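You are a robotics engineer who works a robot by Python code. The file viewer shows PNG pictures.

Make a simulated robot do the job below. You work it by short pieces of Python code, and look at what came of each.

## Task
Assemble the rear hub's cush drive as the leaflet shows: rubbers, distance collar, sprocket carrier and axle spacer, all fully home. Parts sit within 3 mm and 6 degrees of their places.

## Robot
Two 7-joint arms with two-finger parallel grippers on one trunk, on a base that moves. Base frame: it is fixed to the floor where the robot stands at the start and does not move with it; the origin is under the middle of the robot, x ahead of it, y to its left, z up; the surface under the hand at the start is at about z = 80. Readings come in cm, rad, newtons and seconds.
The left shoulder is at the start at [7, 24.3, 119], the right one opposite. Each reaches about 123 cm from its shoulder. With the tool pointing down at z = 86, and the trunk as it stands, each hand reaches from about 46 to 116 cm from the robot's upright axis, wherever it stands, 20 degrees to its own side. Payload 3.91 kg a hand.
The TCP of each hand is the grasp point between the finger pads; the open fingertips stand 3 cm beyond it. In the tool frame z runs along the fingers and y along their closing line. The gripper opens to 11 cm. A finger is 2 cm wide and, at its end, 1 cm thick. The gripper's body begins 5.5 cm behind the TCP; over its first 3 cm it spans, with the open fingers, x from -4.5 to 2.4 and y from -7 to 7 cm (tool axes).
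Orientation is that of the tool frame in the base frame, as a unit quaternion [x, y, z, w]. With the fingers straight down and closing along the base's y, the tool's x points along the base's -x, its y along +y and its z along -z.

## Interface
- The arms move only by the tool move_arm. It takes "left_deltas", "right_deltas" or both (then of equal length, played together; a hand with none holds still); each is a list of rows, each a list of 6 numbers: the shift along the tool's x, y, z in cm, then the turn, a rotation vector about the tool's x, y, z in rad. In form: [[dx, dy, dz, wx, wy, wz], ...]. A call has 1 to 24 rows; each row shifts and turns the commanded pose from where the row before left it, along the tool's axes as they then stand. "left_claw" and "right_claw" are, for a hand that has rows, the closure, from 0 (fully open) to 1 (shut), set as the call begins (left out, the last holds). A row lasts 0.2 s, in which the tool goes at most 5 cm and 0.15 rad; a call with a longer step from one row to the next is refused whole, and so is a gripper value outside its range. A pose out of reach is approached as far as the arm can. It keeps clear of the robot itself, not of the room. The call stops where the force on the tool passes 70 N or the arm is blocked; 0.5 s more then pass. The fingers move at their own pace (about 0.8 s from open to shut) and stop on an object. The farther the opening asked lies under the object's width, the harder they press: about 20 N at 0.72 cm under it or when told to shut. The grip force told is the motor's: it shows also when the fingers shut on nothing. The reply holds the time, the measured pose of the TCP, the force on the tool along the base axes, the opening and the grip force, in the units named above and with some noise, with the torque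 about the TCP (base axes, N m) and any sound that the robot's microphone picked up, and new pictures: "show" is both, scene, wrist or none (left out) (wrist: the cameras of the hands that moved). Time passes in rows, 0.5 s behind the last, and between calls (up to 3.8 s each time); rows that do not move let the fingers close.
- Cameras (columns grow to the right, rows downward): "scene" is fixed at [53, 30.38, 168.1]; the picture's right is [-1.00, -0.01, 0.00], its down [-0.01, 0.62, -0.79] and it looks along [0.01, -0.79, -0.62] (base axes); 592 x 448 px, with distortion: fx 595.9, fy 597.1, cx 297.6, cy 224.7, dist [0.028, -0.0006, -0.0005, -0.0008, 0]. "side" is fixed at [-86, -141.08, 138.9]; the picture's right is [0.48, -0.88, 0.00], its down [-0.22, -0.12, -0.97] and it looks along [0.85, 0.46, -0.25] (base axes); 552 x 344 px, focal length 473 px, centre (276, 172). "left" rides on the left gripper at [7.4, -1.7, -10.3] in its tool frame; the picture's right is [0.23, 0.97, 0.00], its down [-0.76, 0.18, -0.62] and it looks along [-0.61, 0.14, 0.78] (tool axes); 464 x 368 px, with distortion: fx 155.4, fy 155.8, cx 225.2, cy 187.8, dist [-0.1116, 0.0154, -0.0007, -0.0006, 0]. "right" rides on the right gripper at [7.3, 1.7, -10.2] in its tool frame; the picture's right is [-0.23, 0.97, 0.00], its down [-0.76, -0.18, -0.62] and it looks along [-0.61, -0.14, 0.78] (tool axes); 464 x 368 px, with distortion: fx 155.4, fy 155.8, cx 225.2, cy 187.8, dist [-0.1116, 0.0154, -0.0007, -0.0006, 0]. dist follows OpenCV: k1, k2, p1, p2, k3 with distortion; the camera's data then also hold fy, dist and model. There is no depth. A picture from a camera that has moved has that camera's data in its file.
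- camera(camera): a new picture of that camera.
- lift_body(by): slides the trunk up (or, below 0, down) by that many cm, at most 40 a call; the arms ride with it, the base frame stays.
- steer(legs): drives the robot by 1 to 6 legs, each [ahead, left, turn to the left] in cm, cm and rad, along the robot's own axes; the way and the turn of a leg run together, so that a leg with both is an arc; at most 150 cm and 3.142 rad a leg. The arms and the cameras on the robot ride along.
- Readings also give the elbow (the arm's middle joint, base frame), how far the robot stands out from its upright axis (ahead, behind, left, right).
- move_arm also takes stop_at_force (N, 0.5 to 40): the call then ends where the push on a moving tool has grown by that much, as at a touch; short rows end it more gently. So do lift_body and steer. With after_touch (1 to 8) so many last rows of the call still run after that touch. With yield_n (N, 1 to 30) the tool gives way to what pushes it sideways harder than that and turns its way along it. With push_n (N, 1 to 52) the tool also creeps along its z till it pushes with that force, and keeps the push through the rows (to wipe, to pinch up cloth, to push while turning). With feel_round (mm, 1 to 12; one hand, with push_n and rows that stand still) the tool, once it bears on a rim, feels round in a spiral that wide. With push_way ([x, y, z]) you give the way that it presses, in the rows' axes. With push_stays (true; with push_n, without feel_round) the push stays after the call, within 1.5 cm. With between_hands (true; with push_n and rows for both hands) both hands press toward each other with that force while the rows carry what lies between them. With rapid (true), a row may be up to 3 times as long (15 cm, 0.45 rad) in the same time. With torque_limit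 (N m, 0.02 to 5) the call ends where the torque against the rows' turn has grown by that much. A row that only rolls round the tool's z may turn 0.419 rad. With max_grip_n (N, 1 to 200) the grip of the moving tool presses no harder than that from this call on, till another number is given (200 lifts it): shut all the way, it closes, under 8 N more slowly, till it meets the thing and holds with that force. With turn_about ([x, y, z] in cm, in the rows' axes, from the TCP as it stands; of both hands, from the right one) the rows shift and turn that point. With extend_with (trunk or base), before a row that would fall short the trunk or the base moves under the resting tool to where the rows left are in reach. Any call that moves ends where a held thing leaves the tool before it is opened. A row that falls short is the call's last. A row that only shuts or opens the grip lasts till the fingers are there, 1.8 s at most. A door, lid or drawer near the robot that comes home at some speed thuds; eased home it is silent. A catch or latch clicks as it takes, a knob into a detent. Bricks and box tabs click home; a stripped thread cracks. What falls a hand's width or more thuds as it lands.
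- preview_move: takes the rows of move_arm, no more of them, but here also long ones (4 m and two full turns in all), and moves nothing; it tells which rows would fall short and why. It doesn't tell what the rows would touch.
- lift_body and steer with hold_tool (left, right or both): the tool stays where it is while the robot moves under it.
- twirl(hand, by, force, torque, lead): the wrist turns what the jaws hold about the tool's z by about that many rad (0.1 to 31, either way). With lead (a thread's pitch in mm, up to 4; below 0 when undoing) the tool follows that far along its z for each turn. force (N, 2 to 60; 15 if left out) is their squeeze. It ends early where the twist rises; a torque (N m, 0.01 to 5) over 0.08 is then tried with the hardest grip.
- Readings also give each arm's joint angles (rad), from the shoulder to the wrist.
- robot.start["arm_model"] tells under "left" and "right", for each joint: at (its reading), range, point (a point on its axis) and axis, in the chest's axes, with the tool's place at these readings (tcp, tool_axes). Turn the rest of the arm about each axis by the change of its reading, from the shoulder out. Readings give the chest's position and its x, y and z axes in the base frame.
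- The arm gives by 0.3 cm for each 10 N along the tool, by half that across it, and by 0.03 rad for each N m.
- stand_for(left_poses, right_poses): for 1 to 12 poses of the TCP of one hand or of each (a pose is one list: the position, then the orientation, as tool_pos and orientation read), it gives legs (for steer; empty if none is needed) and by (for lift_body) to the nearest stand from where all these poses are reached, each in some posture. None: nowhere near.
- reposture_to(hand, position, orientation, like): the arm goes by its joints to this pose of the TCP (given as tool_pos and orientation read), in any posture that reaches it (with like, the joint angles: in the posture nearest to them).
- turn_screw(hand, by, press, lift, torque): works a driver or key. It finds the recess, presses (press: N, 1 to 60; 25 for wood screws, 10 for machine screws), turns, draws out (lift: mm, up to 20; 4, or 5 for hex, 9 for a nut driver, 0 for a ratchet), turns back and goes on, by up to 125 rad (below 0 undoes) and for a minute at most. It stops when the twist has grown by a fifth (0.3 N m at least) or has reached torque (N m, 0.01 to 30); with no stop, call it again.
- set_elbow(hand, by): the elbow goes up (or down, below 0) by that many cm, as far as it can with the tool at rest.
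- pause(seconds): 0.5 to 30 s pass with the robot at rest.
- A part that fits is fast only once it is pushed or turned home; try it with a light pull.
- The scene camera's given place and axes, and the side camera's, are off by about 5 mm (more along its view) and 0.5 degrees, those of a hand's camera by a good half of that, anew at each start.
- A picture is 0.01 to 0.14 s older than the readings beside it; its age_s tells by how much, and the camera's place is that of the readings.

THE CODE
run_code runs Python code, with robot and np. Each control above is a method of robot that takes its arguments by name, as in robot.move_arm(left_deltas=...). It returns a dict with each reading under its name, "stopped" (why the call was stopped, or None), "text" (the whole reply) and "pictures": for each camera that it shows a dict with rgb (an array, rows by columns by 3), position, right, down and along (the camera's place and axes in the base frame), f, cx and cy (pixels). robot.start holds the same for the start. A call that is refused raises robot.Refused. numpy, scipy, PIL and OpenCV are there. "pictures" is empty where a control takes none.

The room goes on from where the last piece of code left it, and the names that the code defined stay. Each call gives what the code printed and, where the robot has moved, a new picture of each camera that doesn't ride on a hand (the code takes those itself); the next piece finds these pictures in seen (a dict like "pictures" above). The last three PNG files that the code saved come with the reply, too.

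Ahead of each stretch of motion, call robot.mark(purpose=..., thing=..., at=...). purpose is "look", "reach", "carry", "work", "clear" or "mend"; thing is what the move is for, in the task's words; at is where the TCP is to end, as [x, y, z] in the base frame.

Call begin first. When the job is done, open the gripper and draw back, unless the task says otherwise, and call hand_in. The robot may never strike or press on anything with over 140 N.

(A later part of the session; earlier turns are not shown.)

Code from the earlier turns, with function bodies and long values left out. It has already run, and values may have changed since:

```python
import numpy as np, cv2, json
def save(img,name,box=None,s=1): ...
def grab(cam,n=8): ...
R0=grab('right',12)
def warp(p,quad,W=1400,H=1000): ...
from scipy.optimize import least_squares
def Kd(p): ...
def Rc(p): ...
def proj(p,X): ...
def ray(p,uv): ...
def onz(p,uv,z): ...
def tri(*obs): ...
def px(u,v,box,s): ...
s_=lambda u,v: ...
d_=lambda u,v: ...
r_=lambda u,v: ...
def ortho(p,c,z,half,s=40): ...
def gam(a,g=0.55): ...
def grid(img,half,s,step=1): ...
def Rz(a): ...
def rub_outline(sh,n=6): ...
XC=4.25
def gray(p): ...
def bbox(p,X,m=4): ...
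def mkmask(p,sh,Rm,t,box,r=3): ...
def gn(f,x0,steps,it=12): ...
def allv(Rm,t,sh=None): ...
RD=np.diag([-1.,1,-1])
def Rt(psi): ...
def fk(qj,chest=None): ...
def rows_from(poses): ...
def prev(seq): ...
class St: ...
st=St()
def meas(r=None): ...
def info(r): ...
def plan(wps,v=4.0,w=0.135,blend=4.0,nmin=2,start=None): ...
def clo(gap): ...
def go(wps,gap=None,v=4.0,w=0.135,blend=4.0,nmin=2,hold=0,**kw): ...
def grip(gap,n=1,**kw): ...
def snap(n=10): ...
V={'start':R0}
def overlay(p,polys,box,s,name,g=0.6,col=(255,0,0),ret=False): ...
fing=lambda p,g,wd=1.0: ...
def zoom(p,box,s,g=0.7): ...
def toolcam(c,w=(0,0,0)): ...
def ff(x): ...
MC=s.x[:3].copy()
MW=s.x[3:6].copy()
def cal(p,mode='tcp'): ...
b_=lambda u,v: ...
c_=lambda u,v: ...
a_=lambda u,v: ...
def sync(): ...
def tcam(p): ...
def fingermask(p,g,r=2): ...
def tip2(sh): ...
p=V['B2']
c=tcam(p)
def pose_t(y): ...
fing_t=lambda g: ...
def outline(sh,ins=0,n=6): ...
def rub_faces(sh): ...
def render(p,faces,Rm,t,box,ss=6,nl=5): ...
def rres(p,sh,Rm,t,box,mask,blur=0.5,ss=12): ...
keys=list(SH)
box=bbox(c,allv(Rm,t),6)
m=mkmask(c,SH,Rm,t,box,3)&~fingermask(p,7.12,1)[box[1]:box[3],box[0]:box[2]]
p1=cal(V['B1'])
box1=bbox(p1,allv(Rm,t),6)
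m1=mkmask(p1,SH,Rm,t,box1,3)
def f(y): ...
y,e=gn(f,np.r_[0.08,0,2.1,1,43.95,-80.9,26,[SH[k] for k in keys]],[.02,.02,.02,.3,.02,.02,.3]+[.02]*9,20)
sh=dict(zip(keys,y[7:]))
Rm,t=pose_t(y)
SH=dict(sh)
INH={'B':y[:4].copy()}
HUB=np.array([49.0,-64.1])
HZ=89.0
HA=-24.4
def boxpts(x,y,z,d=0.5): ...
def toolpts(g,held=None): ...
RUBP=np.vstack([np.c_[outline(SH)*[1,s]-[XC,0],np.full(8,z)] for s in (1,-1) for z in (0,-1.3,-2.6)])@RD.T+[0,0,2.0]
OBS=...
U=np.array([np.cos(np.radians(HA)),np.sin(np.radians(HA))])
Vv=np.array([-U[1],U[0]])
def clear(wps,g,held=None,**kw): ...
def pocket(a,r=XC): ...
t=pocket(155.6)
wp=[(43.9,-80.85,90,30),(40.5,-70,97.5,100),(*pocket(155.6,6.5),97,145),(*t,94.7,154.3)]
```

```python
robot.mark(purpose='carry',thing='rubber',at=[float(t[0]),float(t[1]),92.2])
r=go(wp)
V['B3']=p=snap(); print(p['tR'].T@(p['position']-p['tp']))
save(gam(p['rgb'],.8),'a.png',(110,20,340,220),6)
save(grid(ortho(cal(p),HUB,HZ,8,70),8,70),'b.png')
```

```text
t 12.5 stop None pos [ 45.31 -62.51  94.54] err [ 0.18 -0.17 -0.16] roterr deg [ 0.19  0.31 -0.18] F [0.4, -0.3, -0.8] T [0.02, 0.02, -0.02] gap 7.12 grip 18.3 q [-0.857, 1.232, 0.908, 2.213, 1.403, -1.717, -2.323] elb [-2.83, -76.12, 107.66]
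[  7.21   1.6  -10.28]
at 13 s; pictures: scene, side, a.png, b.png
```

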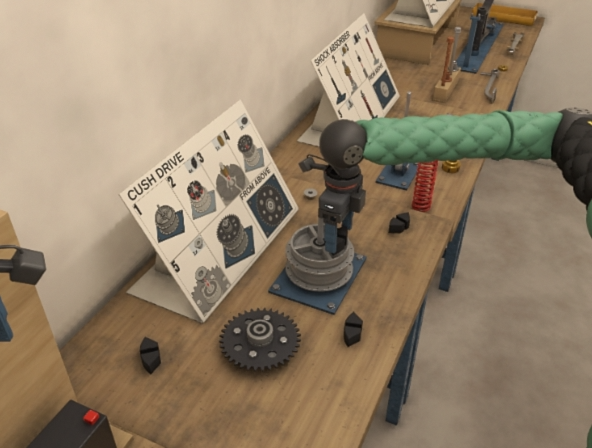

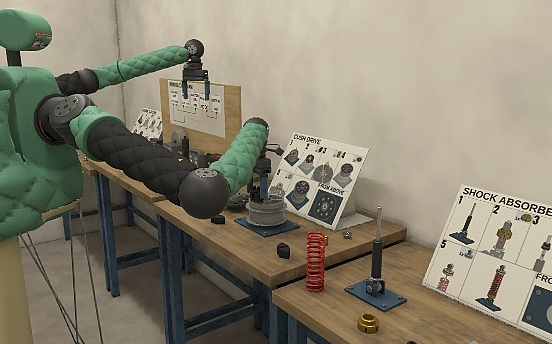

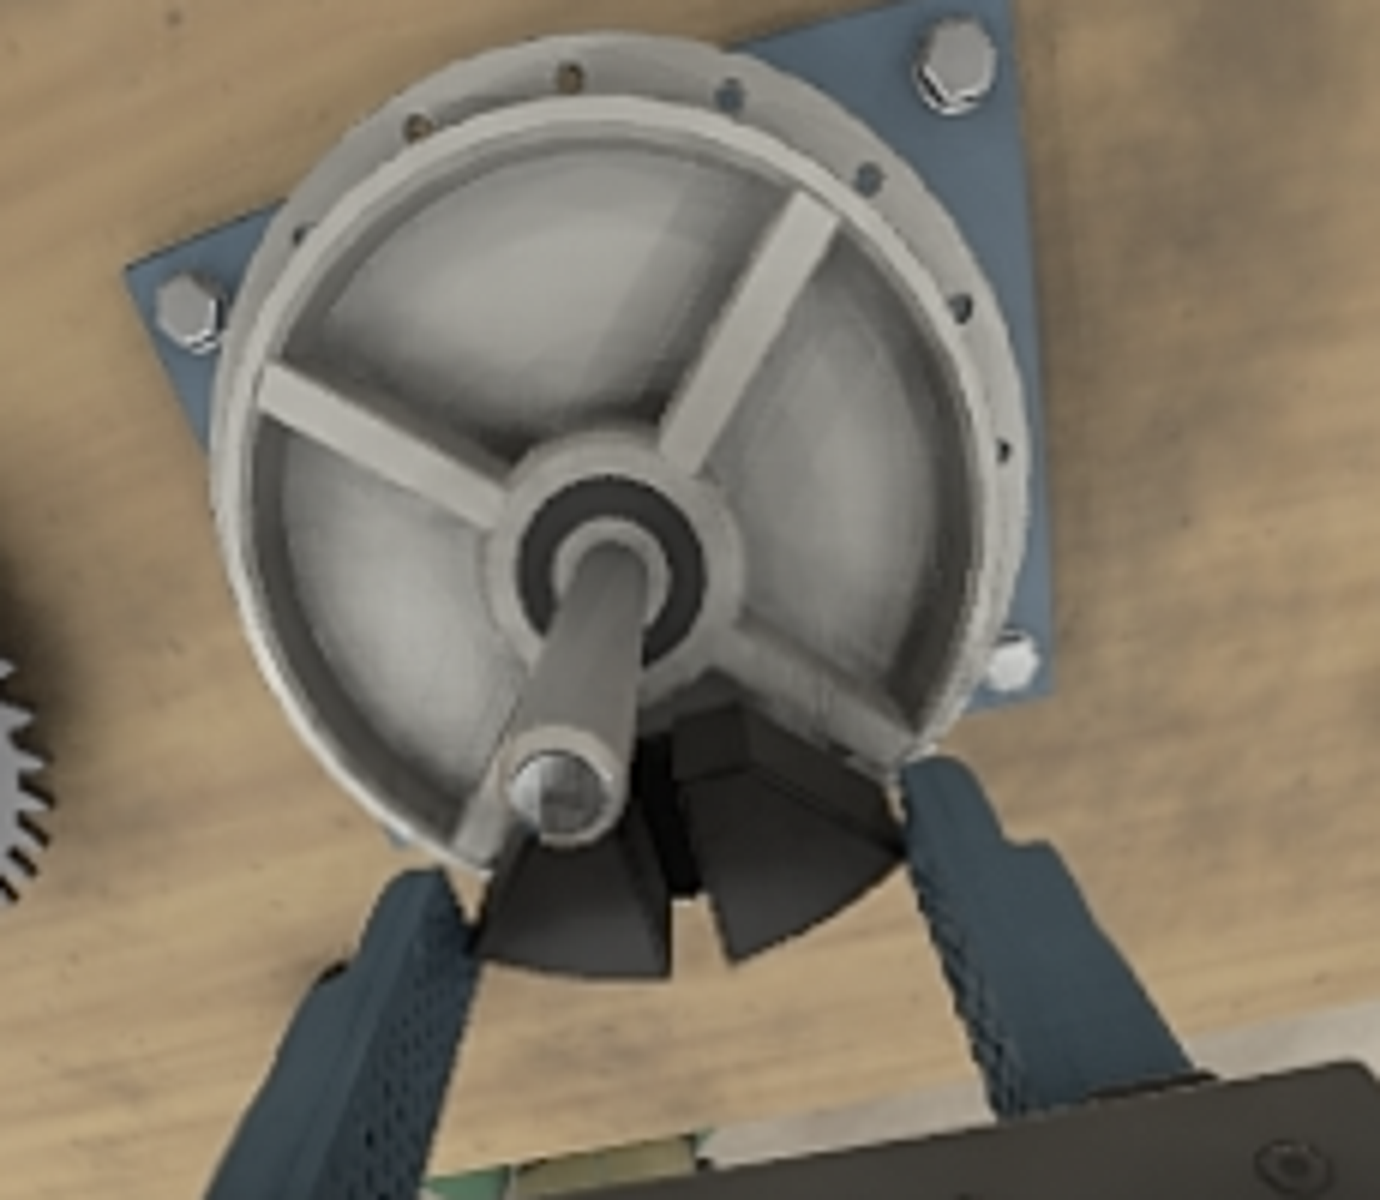

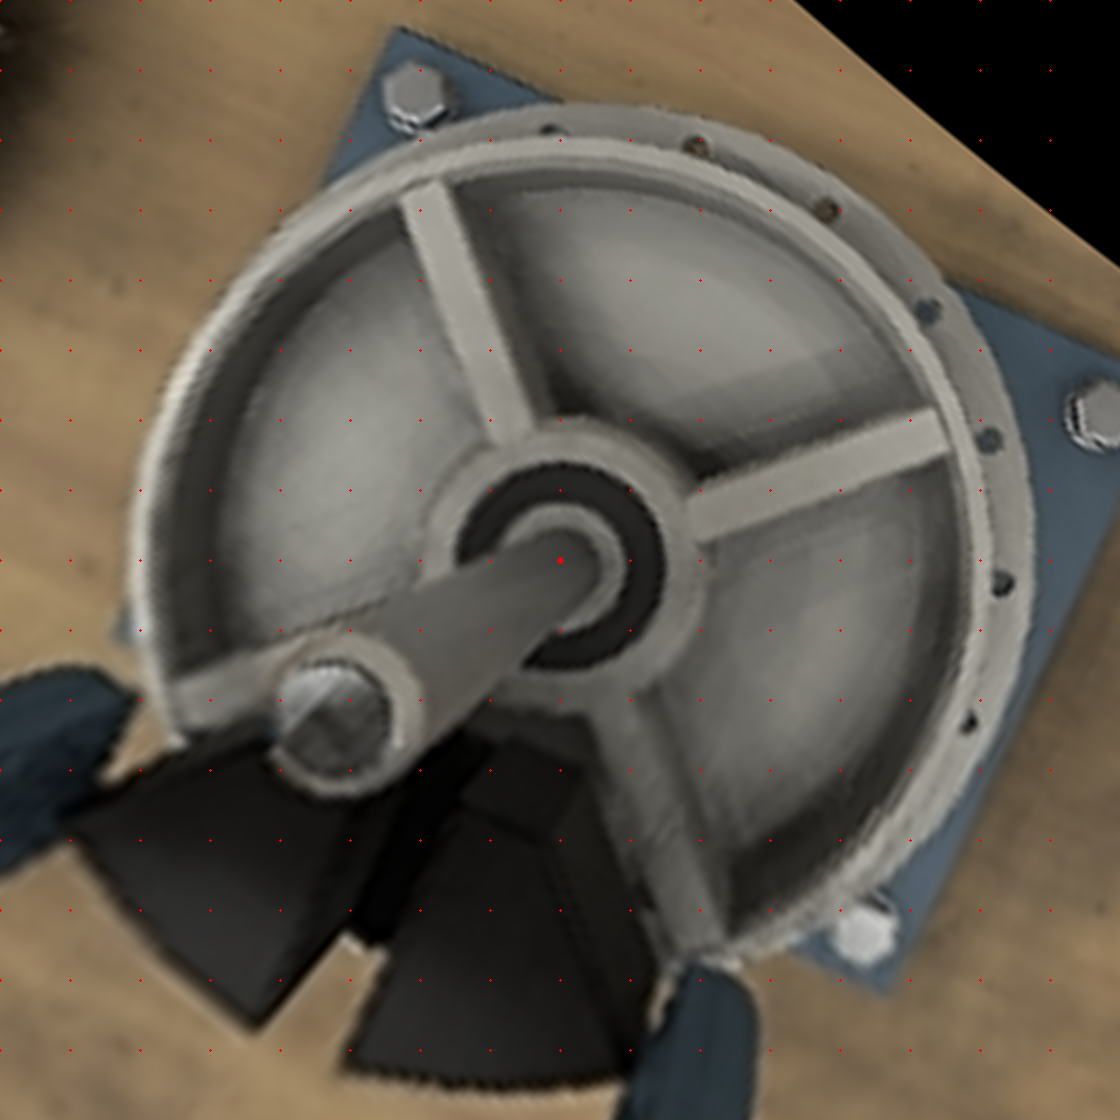

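```python
from scipy.ndimage import map_coordinates, gaussian_filter1d
def samp(p,X,img=None):
    uv=proj(p,X.reshape(-1,3)); g=gray(p) if img is None else img
    return map_coordinates(g,[uv[:,1],uv[:,0]],order=3,mode='nearest').reshape(X.shape[:-1])
def edges(p,P,N,z,sign,rng,img=None):
    s=np.linspace(-rng,rng,61); X=np.concatenate([P[:,None]+N[:,None]*s[None,:,None],np.full((len(P),61,1),z)],-1)
    g=np.gradient(gaussian_filter1d(samp(p,X,img),1.5,axis=1),s,axis=1); g=g*sign if sign else np.abs(g)
    i=g.argmax(1); ok=(i>2)&(i<58); return P+N*s[i][:,None],g.max(1)*ok
def circ(p,c,r,z,sign,rng=0.25,ang=None,img=None,fixr=False,thr=0.4):
    a=np.radians(np.arange(0,360,4) if ang is None else ang); N=np.c_[np.cos(a),np.sin(a)]; c=np.array(c[:2],float)
    for it in range(3):
        E,w=edges(p,c+r*N,N,z,sign,rng,img); k=w>thr*np.percentile(w,70)
        s=least_squares(lambda x:np.linalg.norm(E[k]-x[:2],axis=1)-(r if fixr else x[2]),[*c,r],loss='cauchy',f_scale=0.03); c=s.x[:2]; r=s.x[2]; rng=max(rng*.7,0.12)
    return np.r_[c,r,np.median(np.abs(s.fun)),k.sum()]
def ribs(p,c,z,angs,a0=HA):
    out=[]
    for a in angs:
        d=np.array([np.cos(np.radians(a0+a)),np.sin(np.radians(a0+a))]); n=np.array([-d[1],d[0]]); rr=np.linspace(2.5,5.2,25); o=[]
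        for sg in (1,-1):
            E,w=edges(p,c+rr[:,None]*d+sg*.33*n,np.tile(sg*n,(25,1)),z,-1,0.2); o.append(np.polyfit(rr[w>0]-3.85,((E-c)@n)[w>0],1))
        o=np.array(o); out.append([a,np.degrees(o[:,0].mean()),o[:,1].mean(),o[0,1]-o[1,1]])
    return np.array(out)
pc=cal(V['B3'])
for z in (88.7,89,89.3):
    print(z,'B3',circ(pc,HUB,1.48,z,1),circ(pc,HUB,6.1,z,-1,ang=np.r_[40:110:2,200:250:2]),'R0',circ(cal(R0),(48.8,-64.1),1.48,z,1),circ(cal(R0),(48.8,-64.1),6.15,z,-1,ang=np.r_[20:130:2]))
h=circ(pc,HUB,1.48,89,1); print(ribs(pc,h[:2],89,[45,-45]))
q=cal(V['B3'],'cam'); print('cam',q['tp'],circ(q,HUB,1.48,89,1))
o_=lambda u,v:px(u,v,(110,20),6)
for mode in ('tcp','cam'):
    a,b,b1=cal(R0,mode),cal(V['B3'],mode),cal(V['B1'],mode)
    print(mode,'boltD',tri((b1,a_(1043,822)),(b,o_(955,58))),'boltA',tri((b1,b_(960,406)),(b,o_(1010,663))))
# in-hand check
def inhand(p,y0,g=7.12,excl=None,free=(0,1,3)):
    c=tcam(p); y=np.array(y0,float); free=list(free)
    for rep in range(2):
        Rm,t=pose_t(y); box=bbox(c,allv(Rm,t),6); bad=fingermask(p,g,1)
        if excl is not None: bad=bad|excl
        m=mkmask(c,SH,Rm,t,box,3)&~bad[box[1]:box[3],box[0]:box[2]]
        def f(x):
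            yy=y.copy(); yy[free]=x; return rres(c,SH,*pose_t(yy),box,m)
        y[free],e=gn(f,y[free],np.array([.02,.02,.02,.3])[free])
    return y,e
ex=np.zeros((368,464),bool); ex[:165]=True
print(inhand(V['B3'],INH['B'],excl=ex),inhand(V['B2'],INH['B'],excl=ex),inhand(V['B2'],INH['B']))
```

```text
88.7 B3 [ 48.86 -64.04   1.54   0.01  73.  ] [ 48.88 -64.02   6.24   0.02  44.  ] R0 [ 48.9  -64.13   1.5    0.02  84.  ] [ 49.1  -63.9    6.01   0.05  53.  ]
89 B3 [ 48.9  -64.11   1.51   0.01  73.  ] [ 48.93 -64.08   6.13   0.02  46.  ] R0 [ 48.86 -64.18   1.49   0.02  84.  ] [ 48.53 -64.66   6.89   0.04  53.  ]
89.3 B3 [ 48.94 -64.17   1.48   0.01  73.  ] [ 48.96 -64.15   6.01   0.02  45.  ] R0 [ 48.83 -64.24   1.48   0.02  84.  ] [ 48.51 -64.61   6.75   0.03  53.  ]
[[ 45.     0.56  -0.03   0.69]
 [-45.    -1.42  -0.04   0.73]]
cam [ 45.26 -62.38  94.58] [ 48.85 -63.96   1.51   0.01  73.  ]
tcp boltD (array([ 51.18, -74.16,  81.  ]), [array([-0.2,  0.1]), array([-0.1,  0.5])]) boltA (array([ 39.91, -68.95,  81.03]), [array([-0.5,  0.2]), array([-0. ,  0.4])])
cam boltD (array([ 51.21, -74.15,  80.91]), [array([ 0.4, -0.2]), array([ 0.2, -0.7])]) boltA (array([ 39.9 , -68.89,  80.95]), [array([ 0.4, -0.2]), array([ 0. , -0.4])])
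(array([-0.08, -0.  ,  1.98,  1.42]), np.float64(9.339786342136046)) (array([-0.09,  0.  ,  1.98,  1.35]), np.float64(3.9345757134184978)) (array([-0.08,  0.01,  1.98,  1.36]), np.float64(4.512583416615006))
at 13 s; pictures: none, as the robot has not moved
```

```python
HUB=np.array([48.9,-64.11]); HA=-24.85
def mpsi():
    Rm=meas()[1]@RD; a=np.degrees(np.arctan2(Rm[1,0],Rm[0,0])); return st.psi+((a-st.psi+180)%360-180)
def place_target(a,y,hub=None,r=XC):
    hub=HUB if hub is None else hub
    psi=a-y[3]; tilt=meas()[1]@np.array([0,0,4.0])
    xy=hub+r*np.array([np.cos(np.radians(a)),np.sin(np.radians(a))])-(Rt(psi)@np.array([y[0],y[1],0]))[:2]-tilt[:2]
    return xy,psi+(st.psi-mpsi())
xy,psi=place_target(HA+180,[-0.08,0,1.98,1.4]); print(xy,psi)
sync()
r=go([(*xy,94.1,psi),(*xy,92.25,psi)],v=0.4,blend=0.2,hold=2,stop_at_force=8)
V['B4']=p=snap(); save(gam(p['rgb'],.6),'a.png',(130,50,330,220),7)
print(circ(cal(p),HUB,1.5,89,1))
```

```text
[ 45.14 -62.37] 153.92751208843876
t 14.0 stop stopped in row 5 (right hand): the force on the tool changed by as much as was asked; the commanded pose now lies on the row's line, as far along as the tool got pos [ 44.97 -62.25  93.84] err [0. 0. 0.] roterr deg [ 0.05  0.22 -0.32] F [0.5, 0.0, 0.2] T [0.01, 0.0, 0.0] gap 7.12 grip 18.0 q [-0.857, 1.225, 0.897, 2.217, 1.393, -1.709, -2.321] elb [-3.25, -76.03, 107.18]
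[ 48.76 -63.98   1.51   0.01  73.  ]
at 14 s; pictures: scene, side, a.png
```

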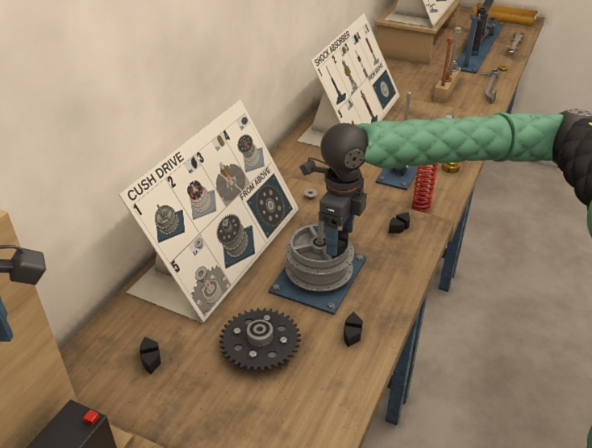

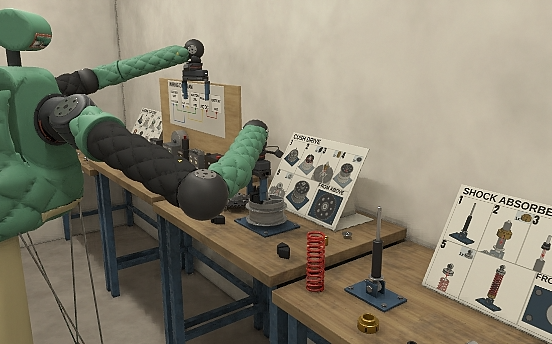

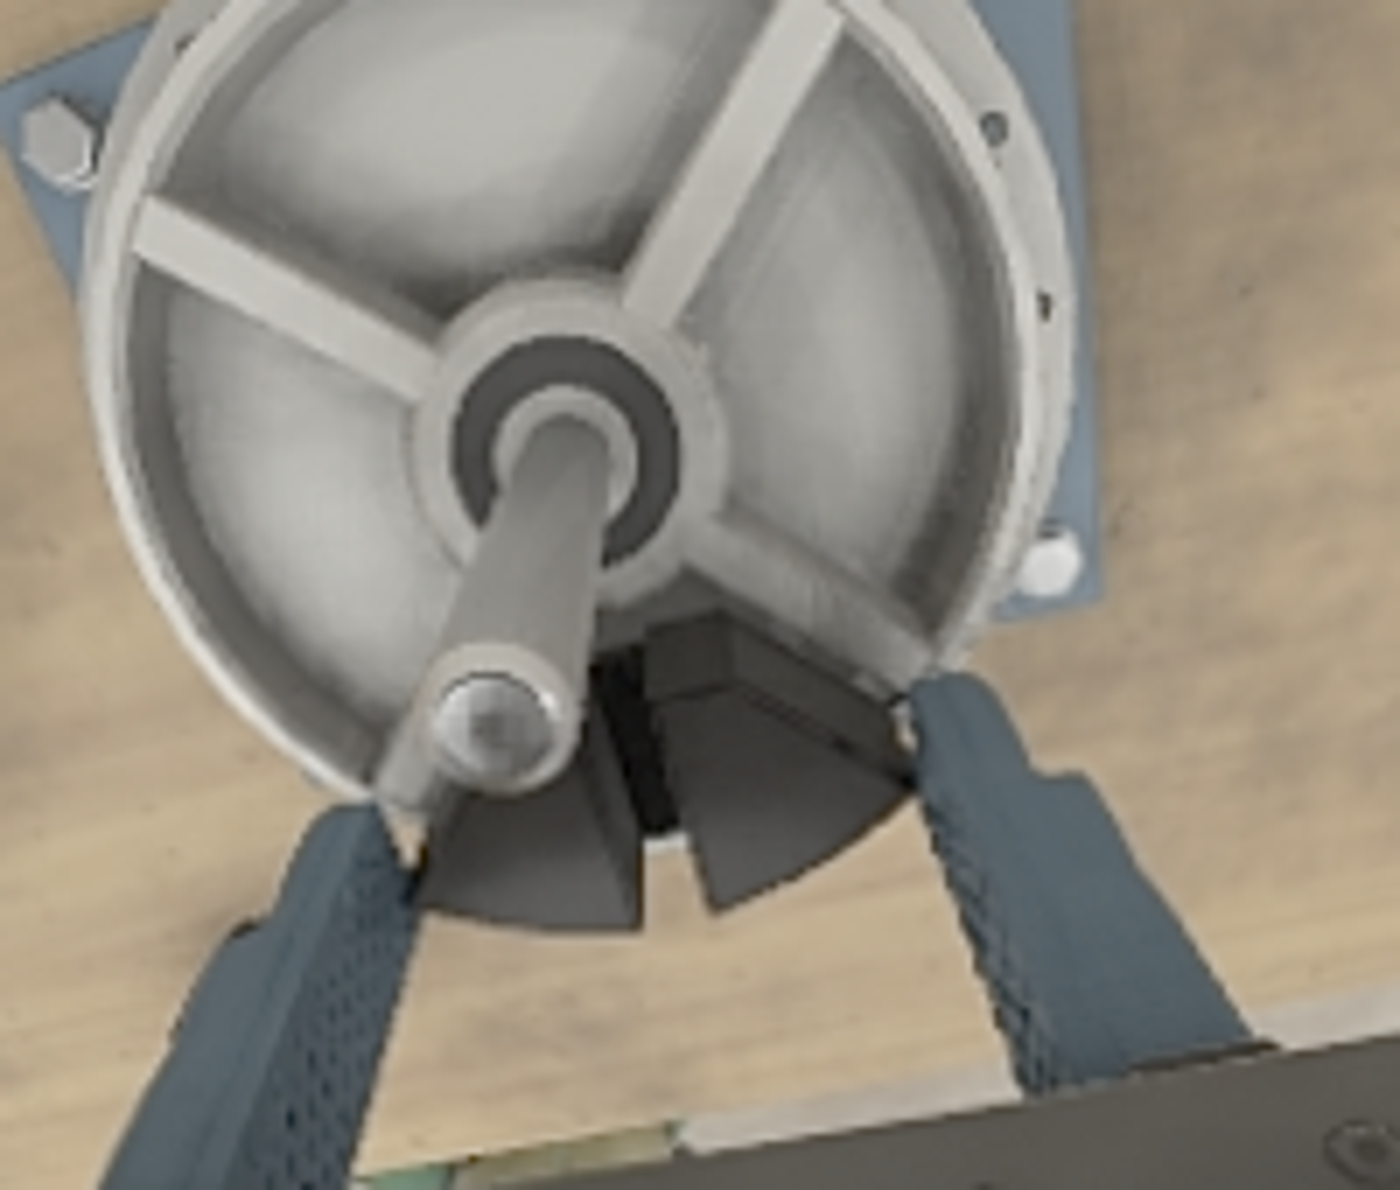

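```python
print(st.r['text'])
for k in ('B3','B4'):
    q=cal(V[k],'cam'); print(k,'cam',q['tp'],V[k]['tp'],circ(q,HUB,1.5,89.2,1))
pc=cal(V['B4']); h=circ(pc,HUB,1.5,89.2,1); print(h); yb,e=inhand(V['B4'],INH['B'],excl=ex); print(yb,e)
import matplotlib; matplotlib.use('Agg'); import matplotlib.pyplot as plt
fig,ax=plt.subplots(2,2,figsize=(16,11)); rr=np.linspace(4.5,6.6,150)
for a in (-45,-25,-5,40,65,90,-90,-115,-135):
    aa=np.radians(a+np.linspace(-5,5,21)); X=np.stack([h[0]+rr[:,None]*np.cos(aa),h[1]+rr[:,None]*np.sin(aa),np.full((150,21),89.2)],-1)
    ax[0,0].plot(rr,samp(pc,X).mean(1),label=str(a))
ax[0,0].legend(); ax[0,0].grid(); ss_=np.linspace(-1.2,1.2,150)
for a in (45,-45,135,-135):
    d=np.array([np.cos(np.radians(HA+a)),np.sin(np.radians(HA+a))]); n=np.array([-d[1],d[0]]); l=np.linspace(3.3,4.8,21)
    X=np.concatenate([h[:2]+l[None,:,None]*d+ss_[:,None,None]*n,np.full((150,21,1),89.2)],-1); ax[0,1].plot(ss_,samp(pc,X).mean(1),label=str(a))
ax[0,1].legend(); ax[0,1].grid()
im=ortho(pc,h[:2],89.2,7,60); ax[1,0].imshow(gam(im,.6).astype(np.uint8),extent=(7,-7,-7,7))
Rm,t=pose_t(yb)
for s_g in (1,-1):
    X=(np.c_[outline(SH)*[1,s_g]-[XC,0],np.full(8,-SH['h'])]@Rm.T+t)@pc['tR'].T+pc['tp']; X=np.vstack([X,X[:1]]); ax[1,0].plot(X[:,1]-h[1],X[:,0]-h[0],'r',lw=.6); print(X[:,2].mean(),np.linalg.norm(X[:,:2]-h[:2],axis=1))
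print(pc['position'][:2]-h[:2],pc['position'][2])
ax[1,1].imshow(zoom(V['B4'],(225,55,285,115),12,1)); plt.tight_layout(); plt.savefig('a.png',dpi=100); plt.close()
```

```text
t: 14.0
left_tool_pos: [85.64, -7.2, 120.5]
left_orientation: [0.0, 1.0, 0.002, -0.001]
left_contact_force: [0.0, -0.3, -0.4]
left_wrist_torque: [0.0, -0.01, -0.01]
left_finger_gap: 10.97
left_gripper_force: 0.1
left_joint angles: [1.688, 0.257, -1.339, 1.342, -1.522, 1.847, -2.037]
left_elbow: [59.87, 34.12, 126.27]
right_tool_pos: [44.97, -62.25, 93.84]
right_orientation: [0.974, -0.225, -0.002, 0.0]
right_contact_force: [0.5, 0.0, 0.2]
right_wrist_torque: [0.01, 0.0, 0.0]
right_finger_gap: 7.12
right_gripper_force: 18.0
right_joint angles: [-0.857, 1.225, 0.897, 2.217, 1.393, -1.709, -2.321]
right_elbow: [-3.25, -76.03, 107.18]
right joints allow a turn about the tool's z of: [5.411, -0.698]
trunk travel left (down, up): [-63.7, 30.3]
robot x, y, heading: [0.0, 0.07, 0.0]
stands out: [91.7, 27.0, 43.0, 85.3]
chest position: [1.0, -0.59, 119.12]
chest axes: [[1.0, 0.0, -0.0076], [0.0, 1.0, 0.0045], [0.0076, -0.0045, 1.0]]
stopped in row 5 (right hand): the force on the tool changed by as much as was asked; the commanded pose now lies on the row's line, as far along as the tool got
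B3 cam [ 45.26 -62.38  94.58] [ 45.31 -62.51  94.54] [ 48.88 -64.01   1.49   0.01  73.  ]
B4 cam [ 45.27 -62.26  94.04] [ 44.97 -62.25  93.84] [ 49.05 -63.98   1.51   0.01  73.  ]
[ 48.78 -64.02   1.49   0.01  73.  ]
[-0.07 -0.    1.98  1.33] 9.786435197190624
Traceback (most recent call last):
  File "code20", line 6, in <module>
    import matplotlib; matplotlib.use('Agg'); import matplotlib.pyplot as plt
    ^^^^^^^^^^^^^^^^^
ModuleNotFoundError: No module named 'matplotlib'
at 14 s; pictures: none, as the robot has not moved
```

```python
def plot(xs,ys,labs,W=800,H=500,dx=0.1):
    im=np.full((H,W,3),255,np.uint8); lo,hi=np.min(ys),np.max(ys); cols=[(255,0,0),(0,150,0),(0,0,255),(200,120,0),(160,0,160),(0,160,160),(0,0,0),(120,120,120),(255,120,160)]
    X=lambda x:(x-xs[0])/(xs[-1]-xs[0])*(W-1)
    for g in np.arange(np.ceil(xs[0]/dx)*dx,xs[-1],dx):
        cv2.line(im,(int(X(g)),0),(int(X(g)),H),(225,225,225),1); cv2.putText(im,f'{g:.1f}',(int(X(g))-10,H-4),0,.35,(0,0,0),1)
    for i,(y_,l) in enumerate(zip(ys,labs)):
        cv2.polylines(im,[np.int32(np.c_[X(xs),H-20-(y_-lo)/(hi-lo)*(H-30)])],False,cols[i%9],1,cv2.LINE_AA); cv2.putText(im,str(l),(5,15+15*i),0,.5,cols[i%9],1)
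    return im
rr=np.linspace(4.5,6.6,150); ys=[]; A=(-45,-25,-5,40,65,90,-90,-115,-135)
for a in A:
    aa=np.radians(a+np.linspace(-5,5,21)); X=np.stack([h[0]+rr[:,None]*np.cos(aa),h[1]+rr[:,None]*np.sin(aa),np.full((150,21),89.2)],-1); ys.append(samp(pc,X).mean(1))
i1=plot(rr,ys,A); ss_=np.linspace(-1.2,1.2,150); ys=[]
for a in (45,-45,135,-135):
    d=np.array([np.cos(np.radians(HA+a)),np.sin(np.radians(HA+a))]); n=np.array([-d[1],d[0]]); l=np.linspace(3.3,4.8,21)
    X=np.concatenate([h[:2]+l[None,:,None]*d+ss_[:,None,None]*n,np.full((150,21,1),89.2)],-1); ys.append(samp(pc,X).mean(1))
save(np.hstack([i1,plot(ss_,ys,(45,-45,135,-135))]),'a.png')
im=np.ascontiguousarray(gam(ortho(pc,h[:2],89.2,7.5,90),.7).astype(np.uint8)); Rm,t=pose_t(yb)
for s_g in (1,-1):
    X=(np.c_[outline(SH)*[1,s_g]-[XC,0],np.full(8,-SH['h'])]@Rm.T+t)@pc['tR'].T+pc['tp']; print(X[:,2].mean(),np.linalg.norm(X[:,:2]-h[:2],axis=1))
    cv2.polylines(im,[np.int32(np.c_[7.5-(X[:,1]-h[1]),7.5-(X[:,0]-h[0])]*90)],True,(255,0,0),1)
cv2.circle(im,(675,675),int(5.6*90),(0,255,0),1)
for a in (45,-45):
    d=np.array([np.cos(np.radians(HA+a)),np.sin(np.radians(HA+a))]); n=np.array([-d[1],d[0]])
    for s_g in (1,-1):
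        X=np.array([d*6+n*.4*s_g,-d*6+n*.4*s_g]); cv2.polylines(im,[np.int32(np.c_[7.5-X[:,1],7.5-X[:,0]]*90)],False,(0,255,0),1)
save(im,'b.png'); print(pc['position'][:2]-h[:2],pc['position'][2])
```

```text
89.25809199041822 [5.68 5.67 5.67 5.66 5.66 5.65 2.77 2.38]
89.25517334076912 [5.68 5.68 5.68 5.68 5.68 5.68 2.79 2.38]
[ 1.85 -3.11] 103.82652370444765
at 14 s; pictures: a.png, b.png
```

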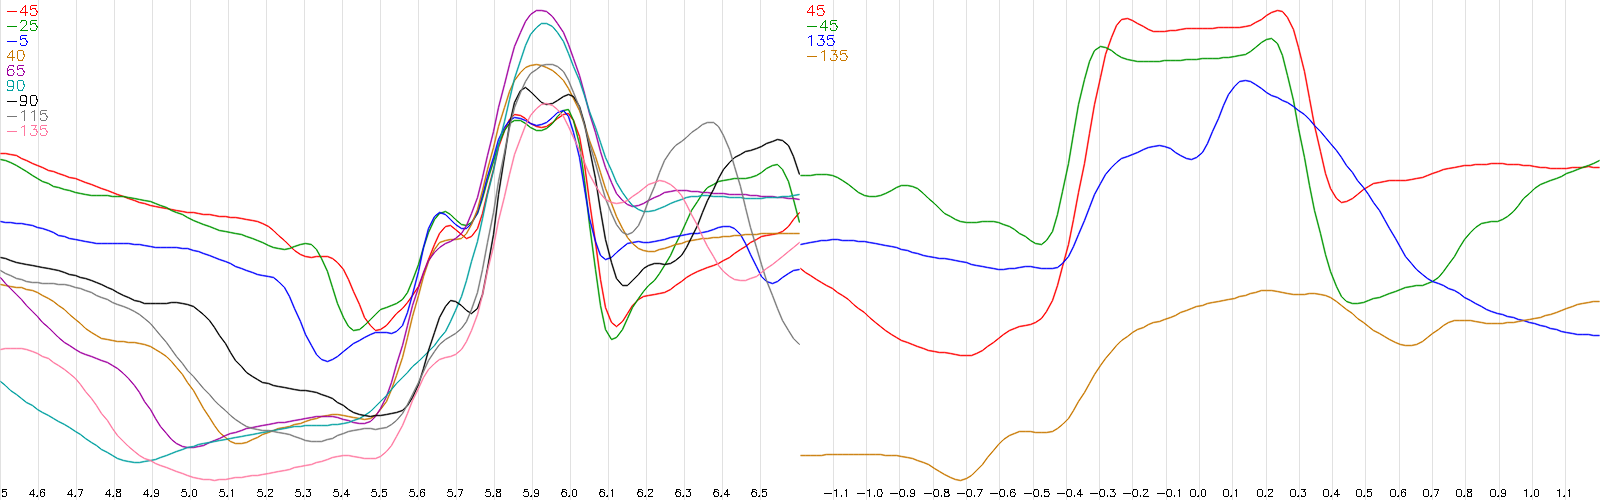

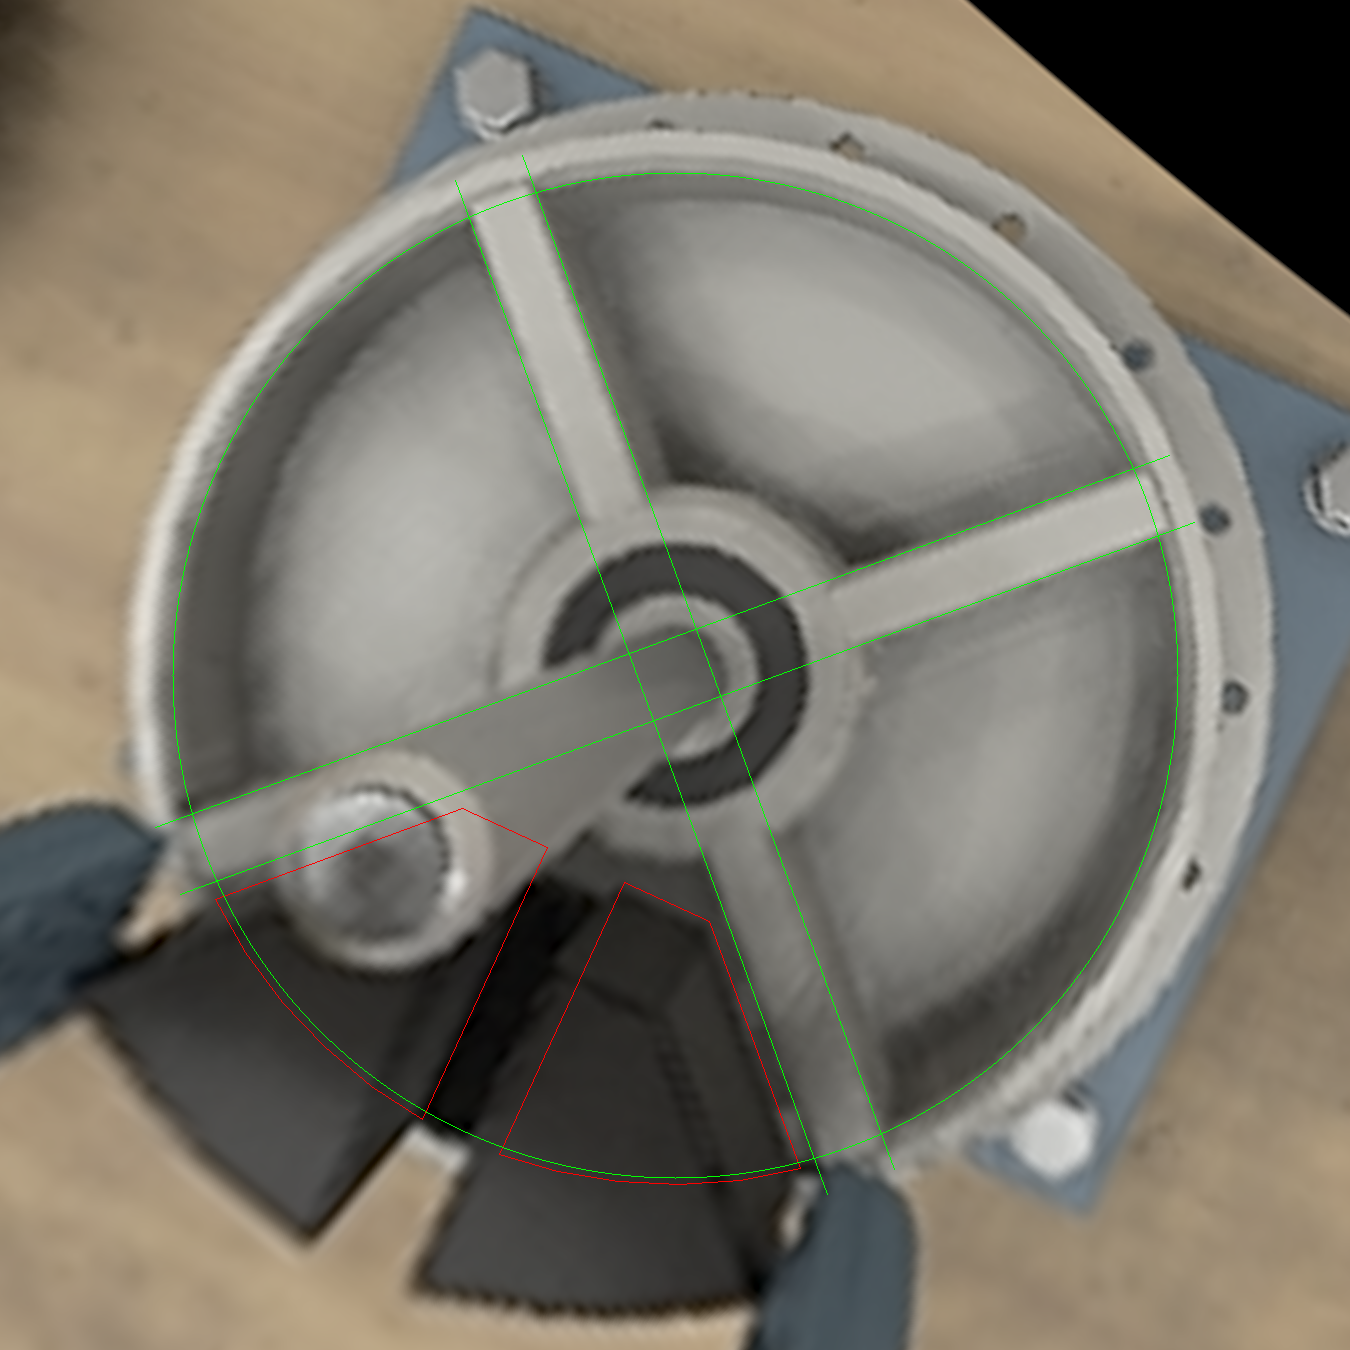

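```python
HZ=89.2; RP=4.29-0.18
st.psi=psi
d=np.array([np.cos(np.radians(HA)),np.sin(np.radians(HA)),0])*0.18
p0=st.p.copy()
r=go([(*(p0+d),psi),(*(p0+d+[0,0,-1.45]),psi)],v=0.3,blend=0.05,hold=2,stop_at_force=8)
V['B5']=p=snap(); save(gam(p['rgb'],.6),'a.png',(130,50,330,220),7)
print(circ(cal(p),HUB,1.5,89.2,1),cal(p,'cam')['tp'])
```

```text
t 16.1 stop None pos [ 45.31 -62.47  92.51] err [ 0.18 -0.14  0.12] roterr deg [0.19 0.31 0.06] F [0.0, -0.5, -0.3] T [-0.03, -0.01, 0.02] gap 7.12 grip 18.2 q [-0.862, 1.225, 0.869, 2.208, 1.375, -1.682, -2.327] elb [-3.25, -76.03, 107.18]
[ 48.94 -64.09   1.5    0.01  74.  ] [ 45.35 -62.45  92.58]
at 16 s; pictures: scene, side, a.png
```

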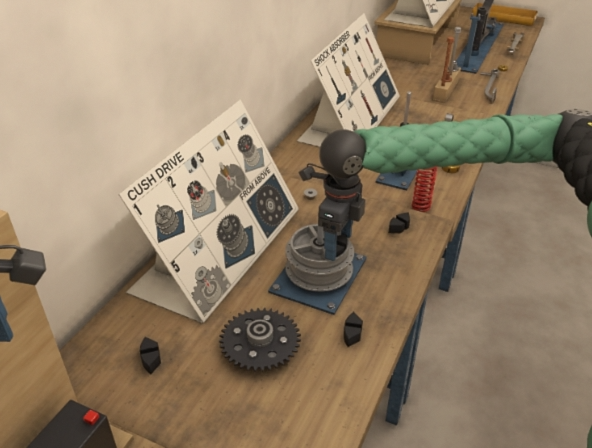

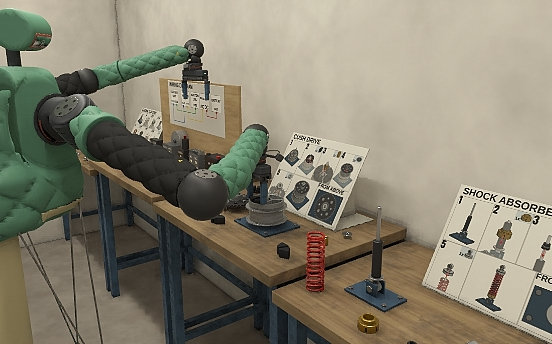

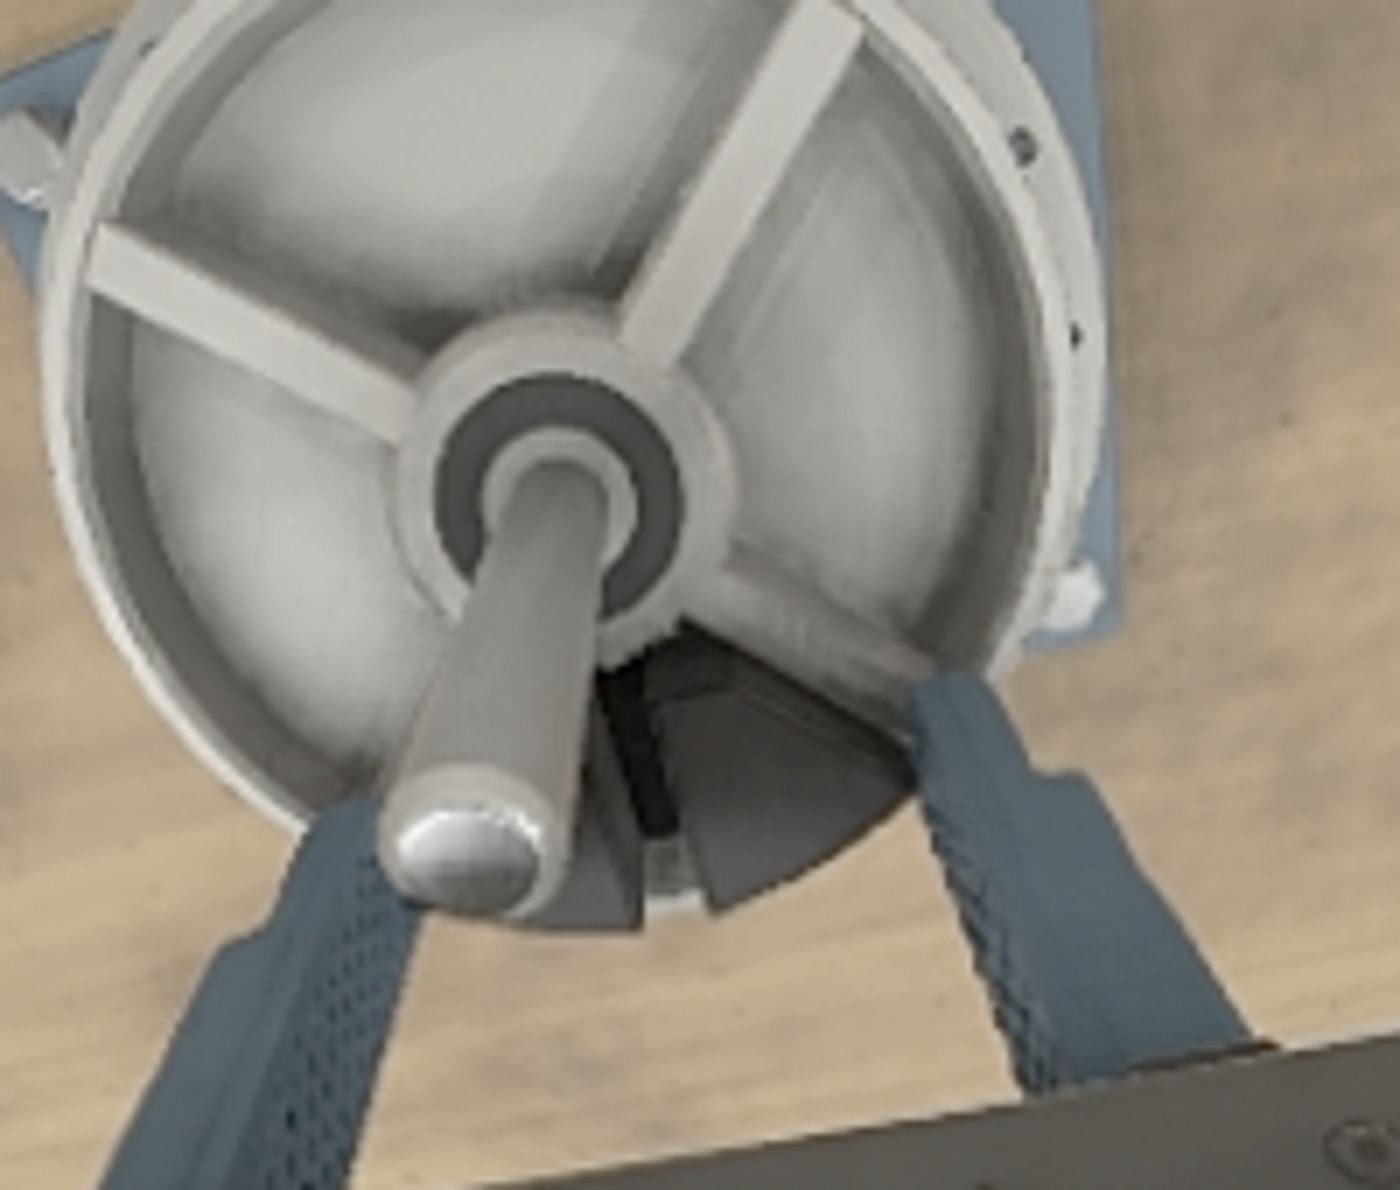

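```python
robot.mark(purpose='clear',thing='rubber',at=[45.3,-62.45,92.5])
r=grip(9.0)
V['B6']=p=snap(); save(gam(p['rgb'],.6),'a.png',(130,50,330,220),7)
pc=cal(p); h=circ(pc,HUB,1.5,HZ,1); print(h,pc['tp'])
def seated(pc,h,a,z,rp=4.11):
    return Rz(np.radians(a)),np.array([h[0]+rp*np.cos(np.radians(a)),h[1]+rp*np.sin(np.radians(a)),z])
ims=[]
for z in (89.2,89.6,90.0):
    Rm,t=seated(pc,h,HA+180,z); ims.append(overlay(pc,[f[0]@Rm.T+t for f in rub_faces(SH) if f[2]==1],(190,130,270,190),10,None,g=.5,ret=True))
save(np.hstack([np.vstack(ims[:2]),np.vstack([ims[2],ims[2]*0])]),'b.png')
```

```text
t 16.7 stop None pos [ 45.28 -62.46  92.53] err [ 0.15 -0.13  0.14] roterr deg [ 0.31 -0.19 -0.05] F [0.5, 0.6, -1.2] T [0.0, 0.01, -0.01] gap 9.02 grip 0.1 q [-0.86, 1.222, 0.871, 2.21, 1.372, -1.679, -2.328] elb [-3.41, -76.12, 107.0]
[ 48.94 -64.09   1.5    0.01  72.  ] [ 45.28 -62.46  92.53]
at 17 s; pictures: scene, side, a.png, b.png
```

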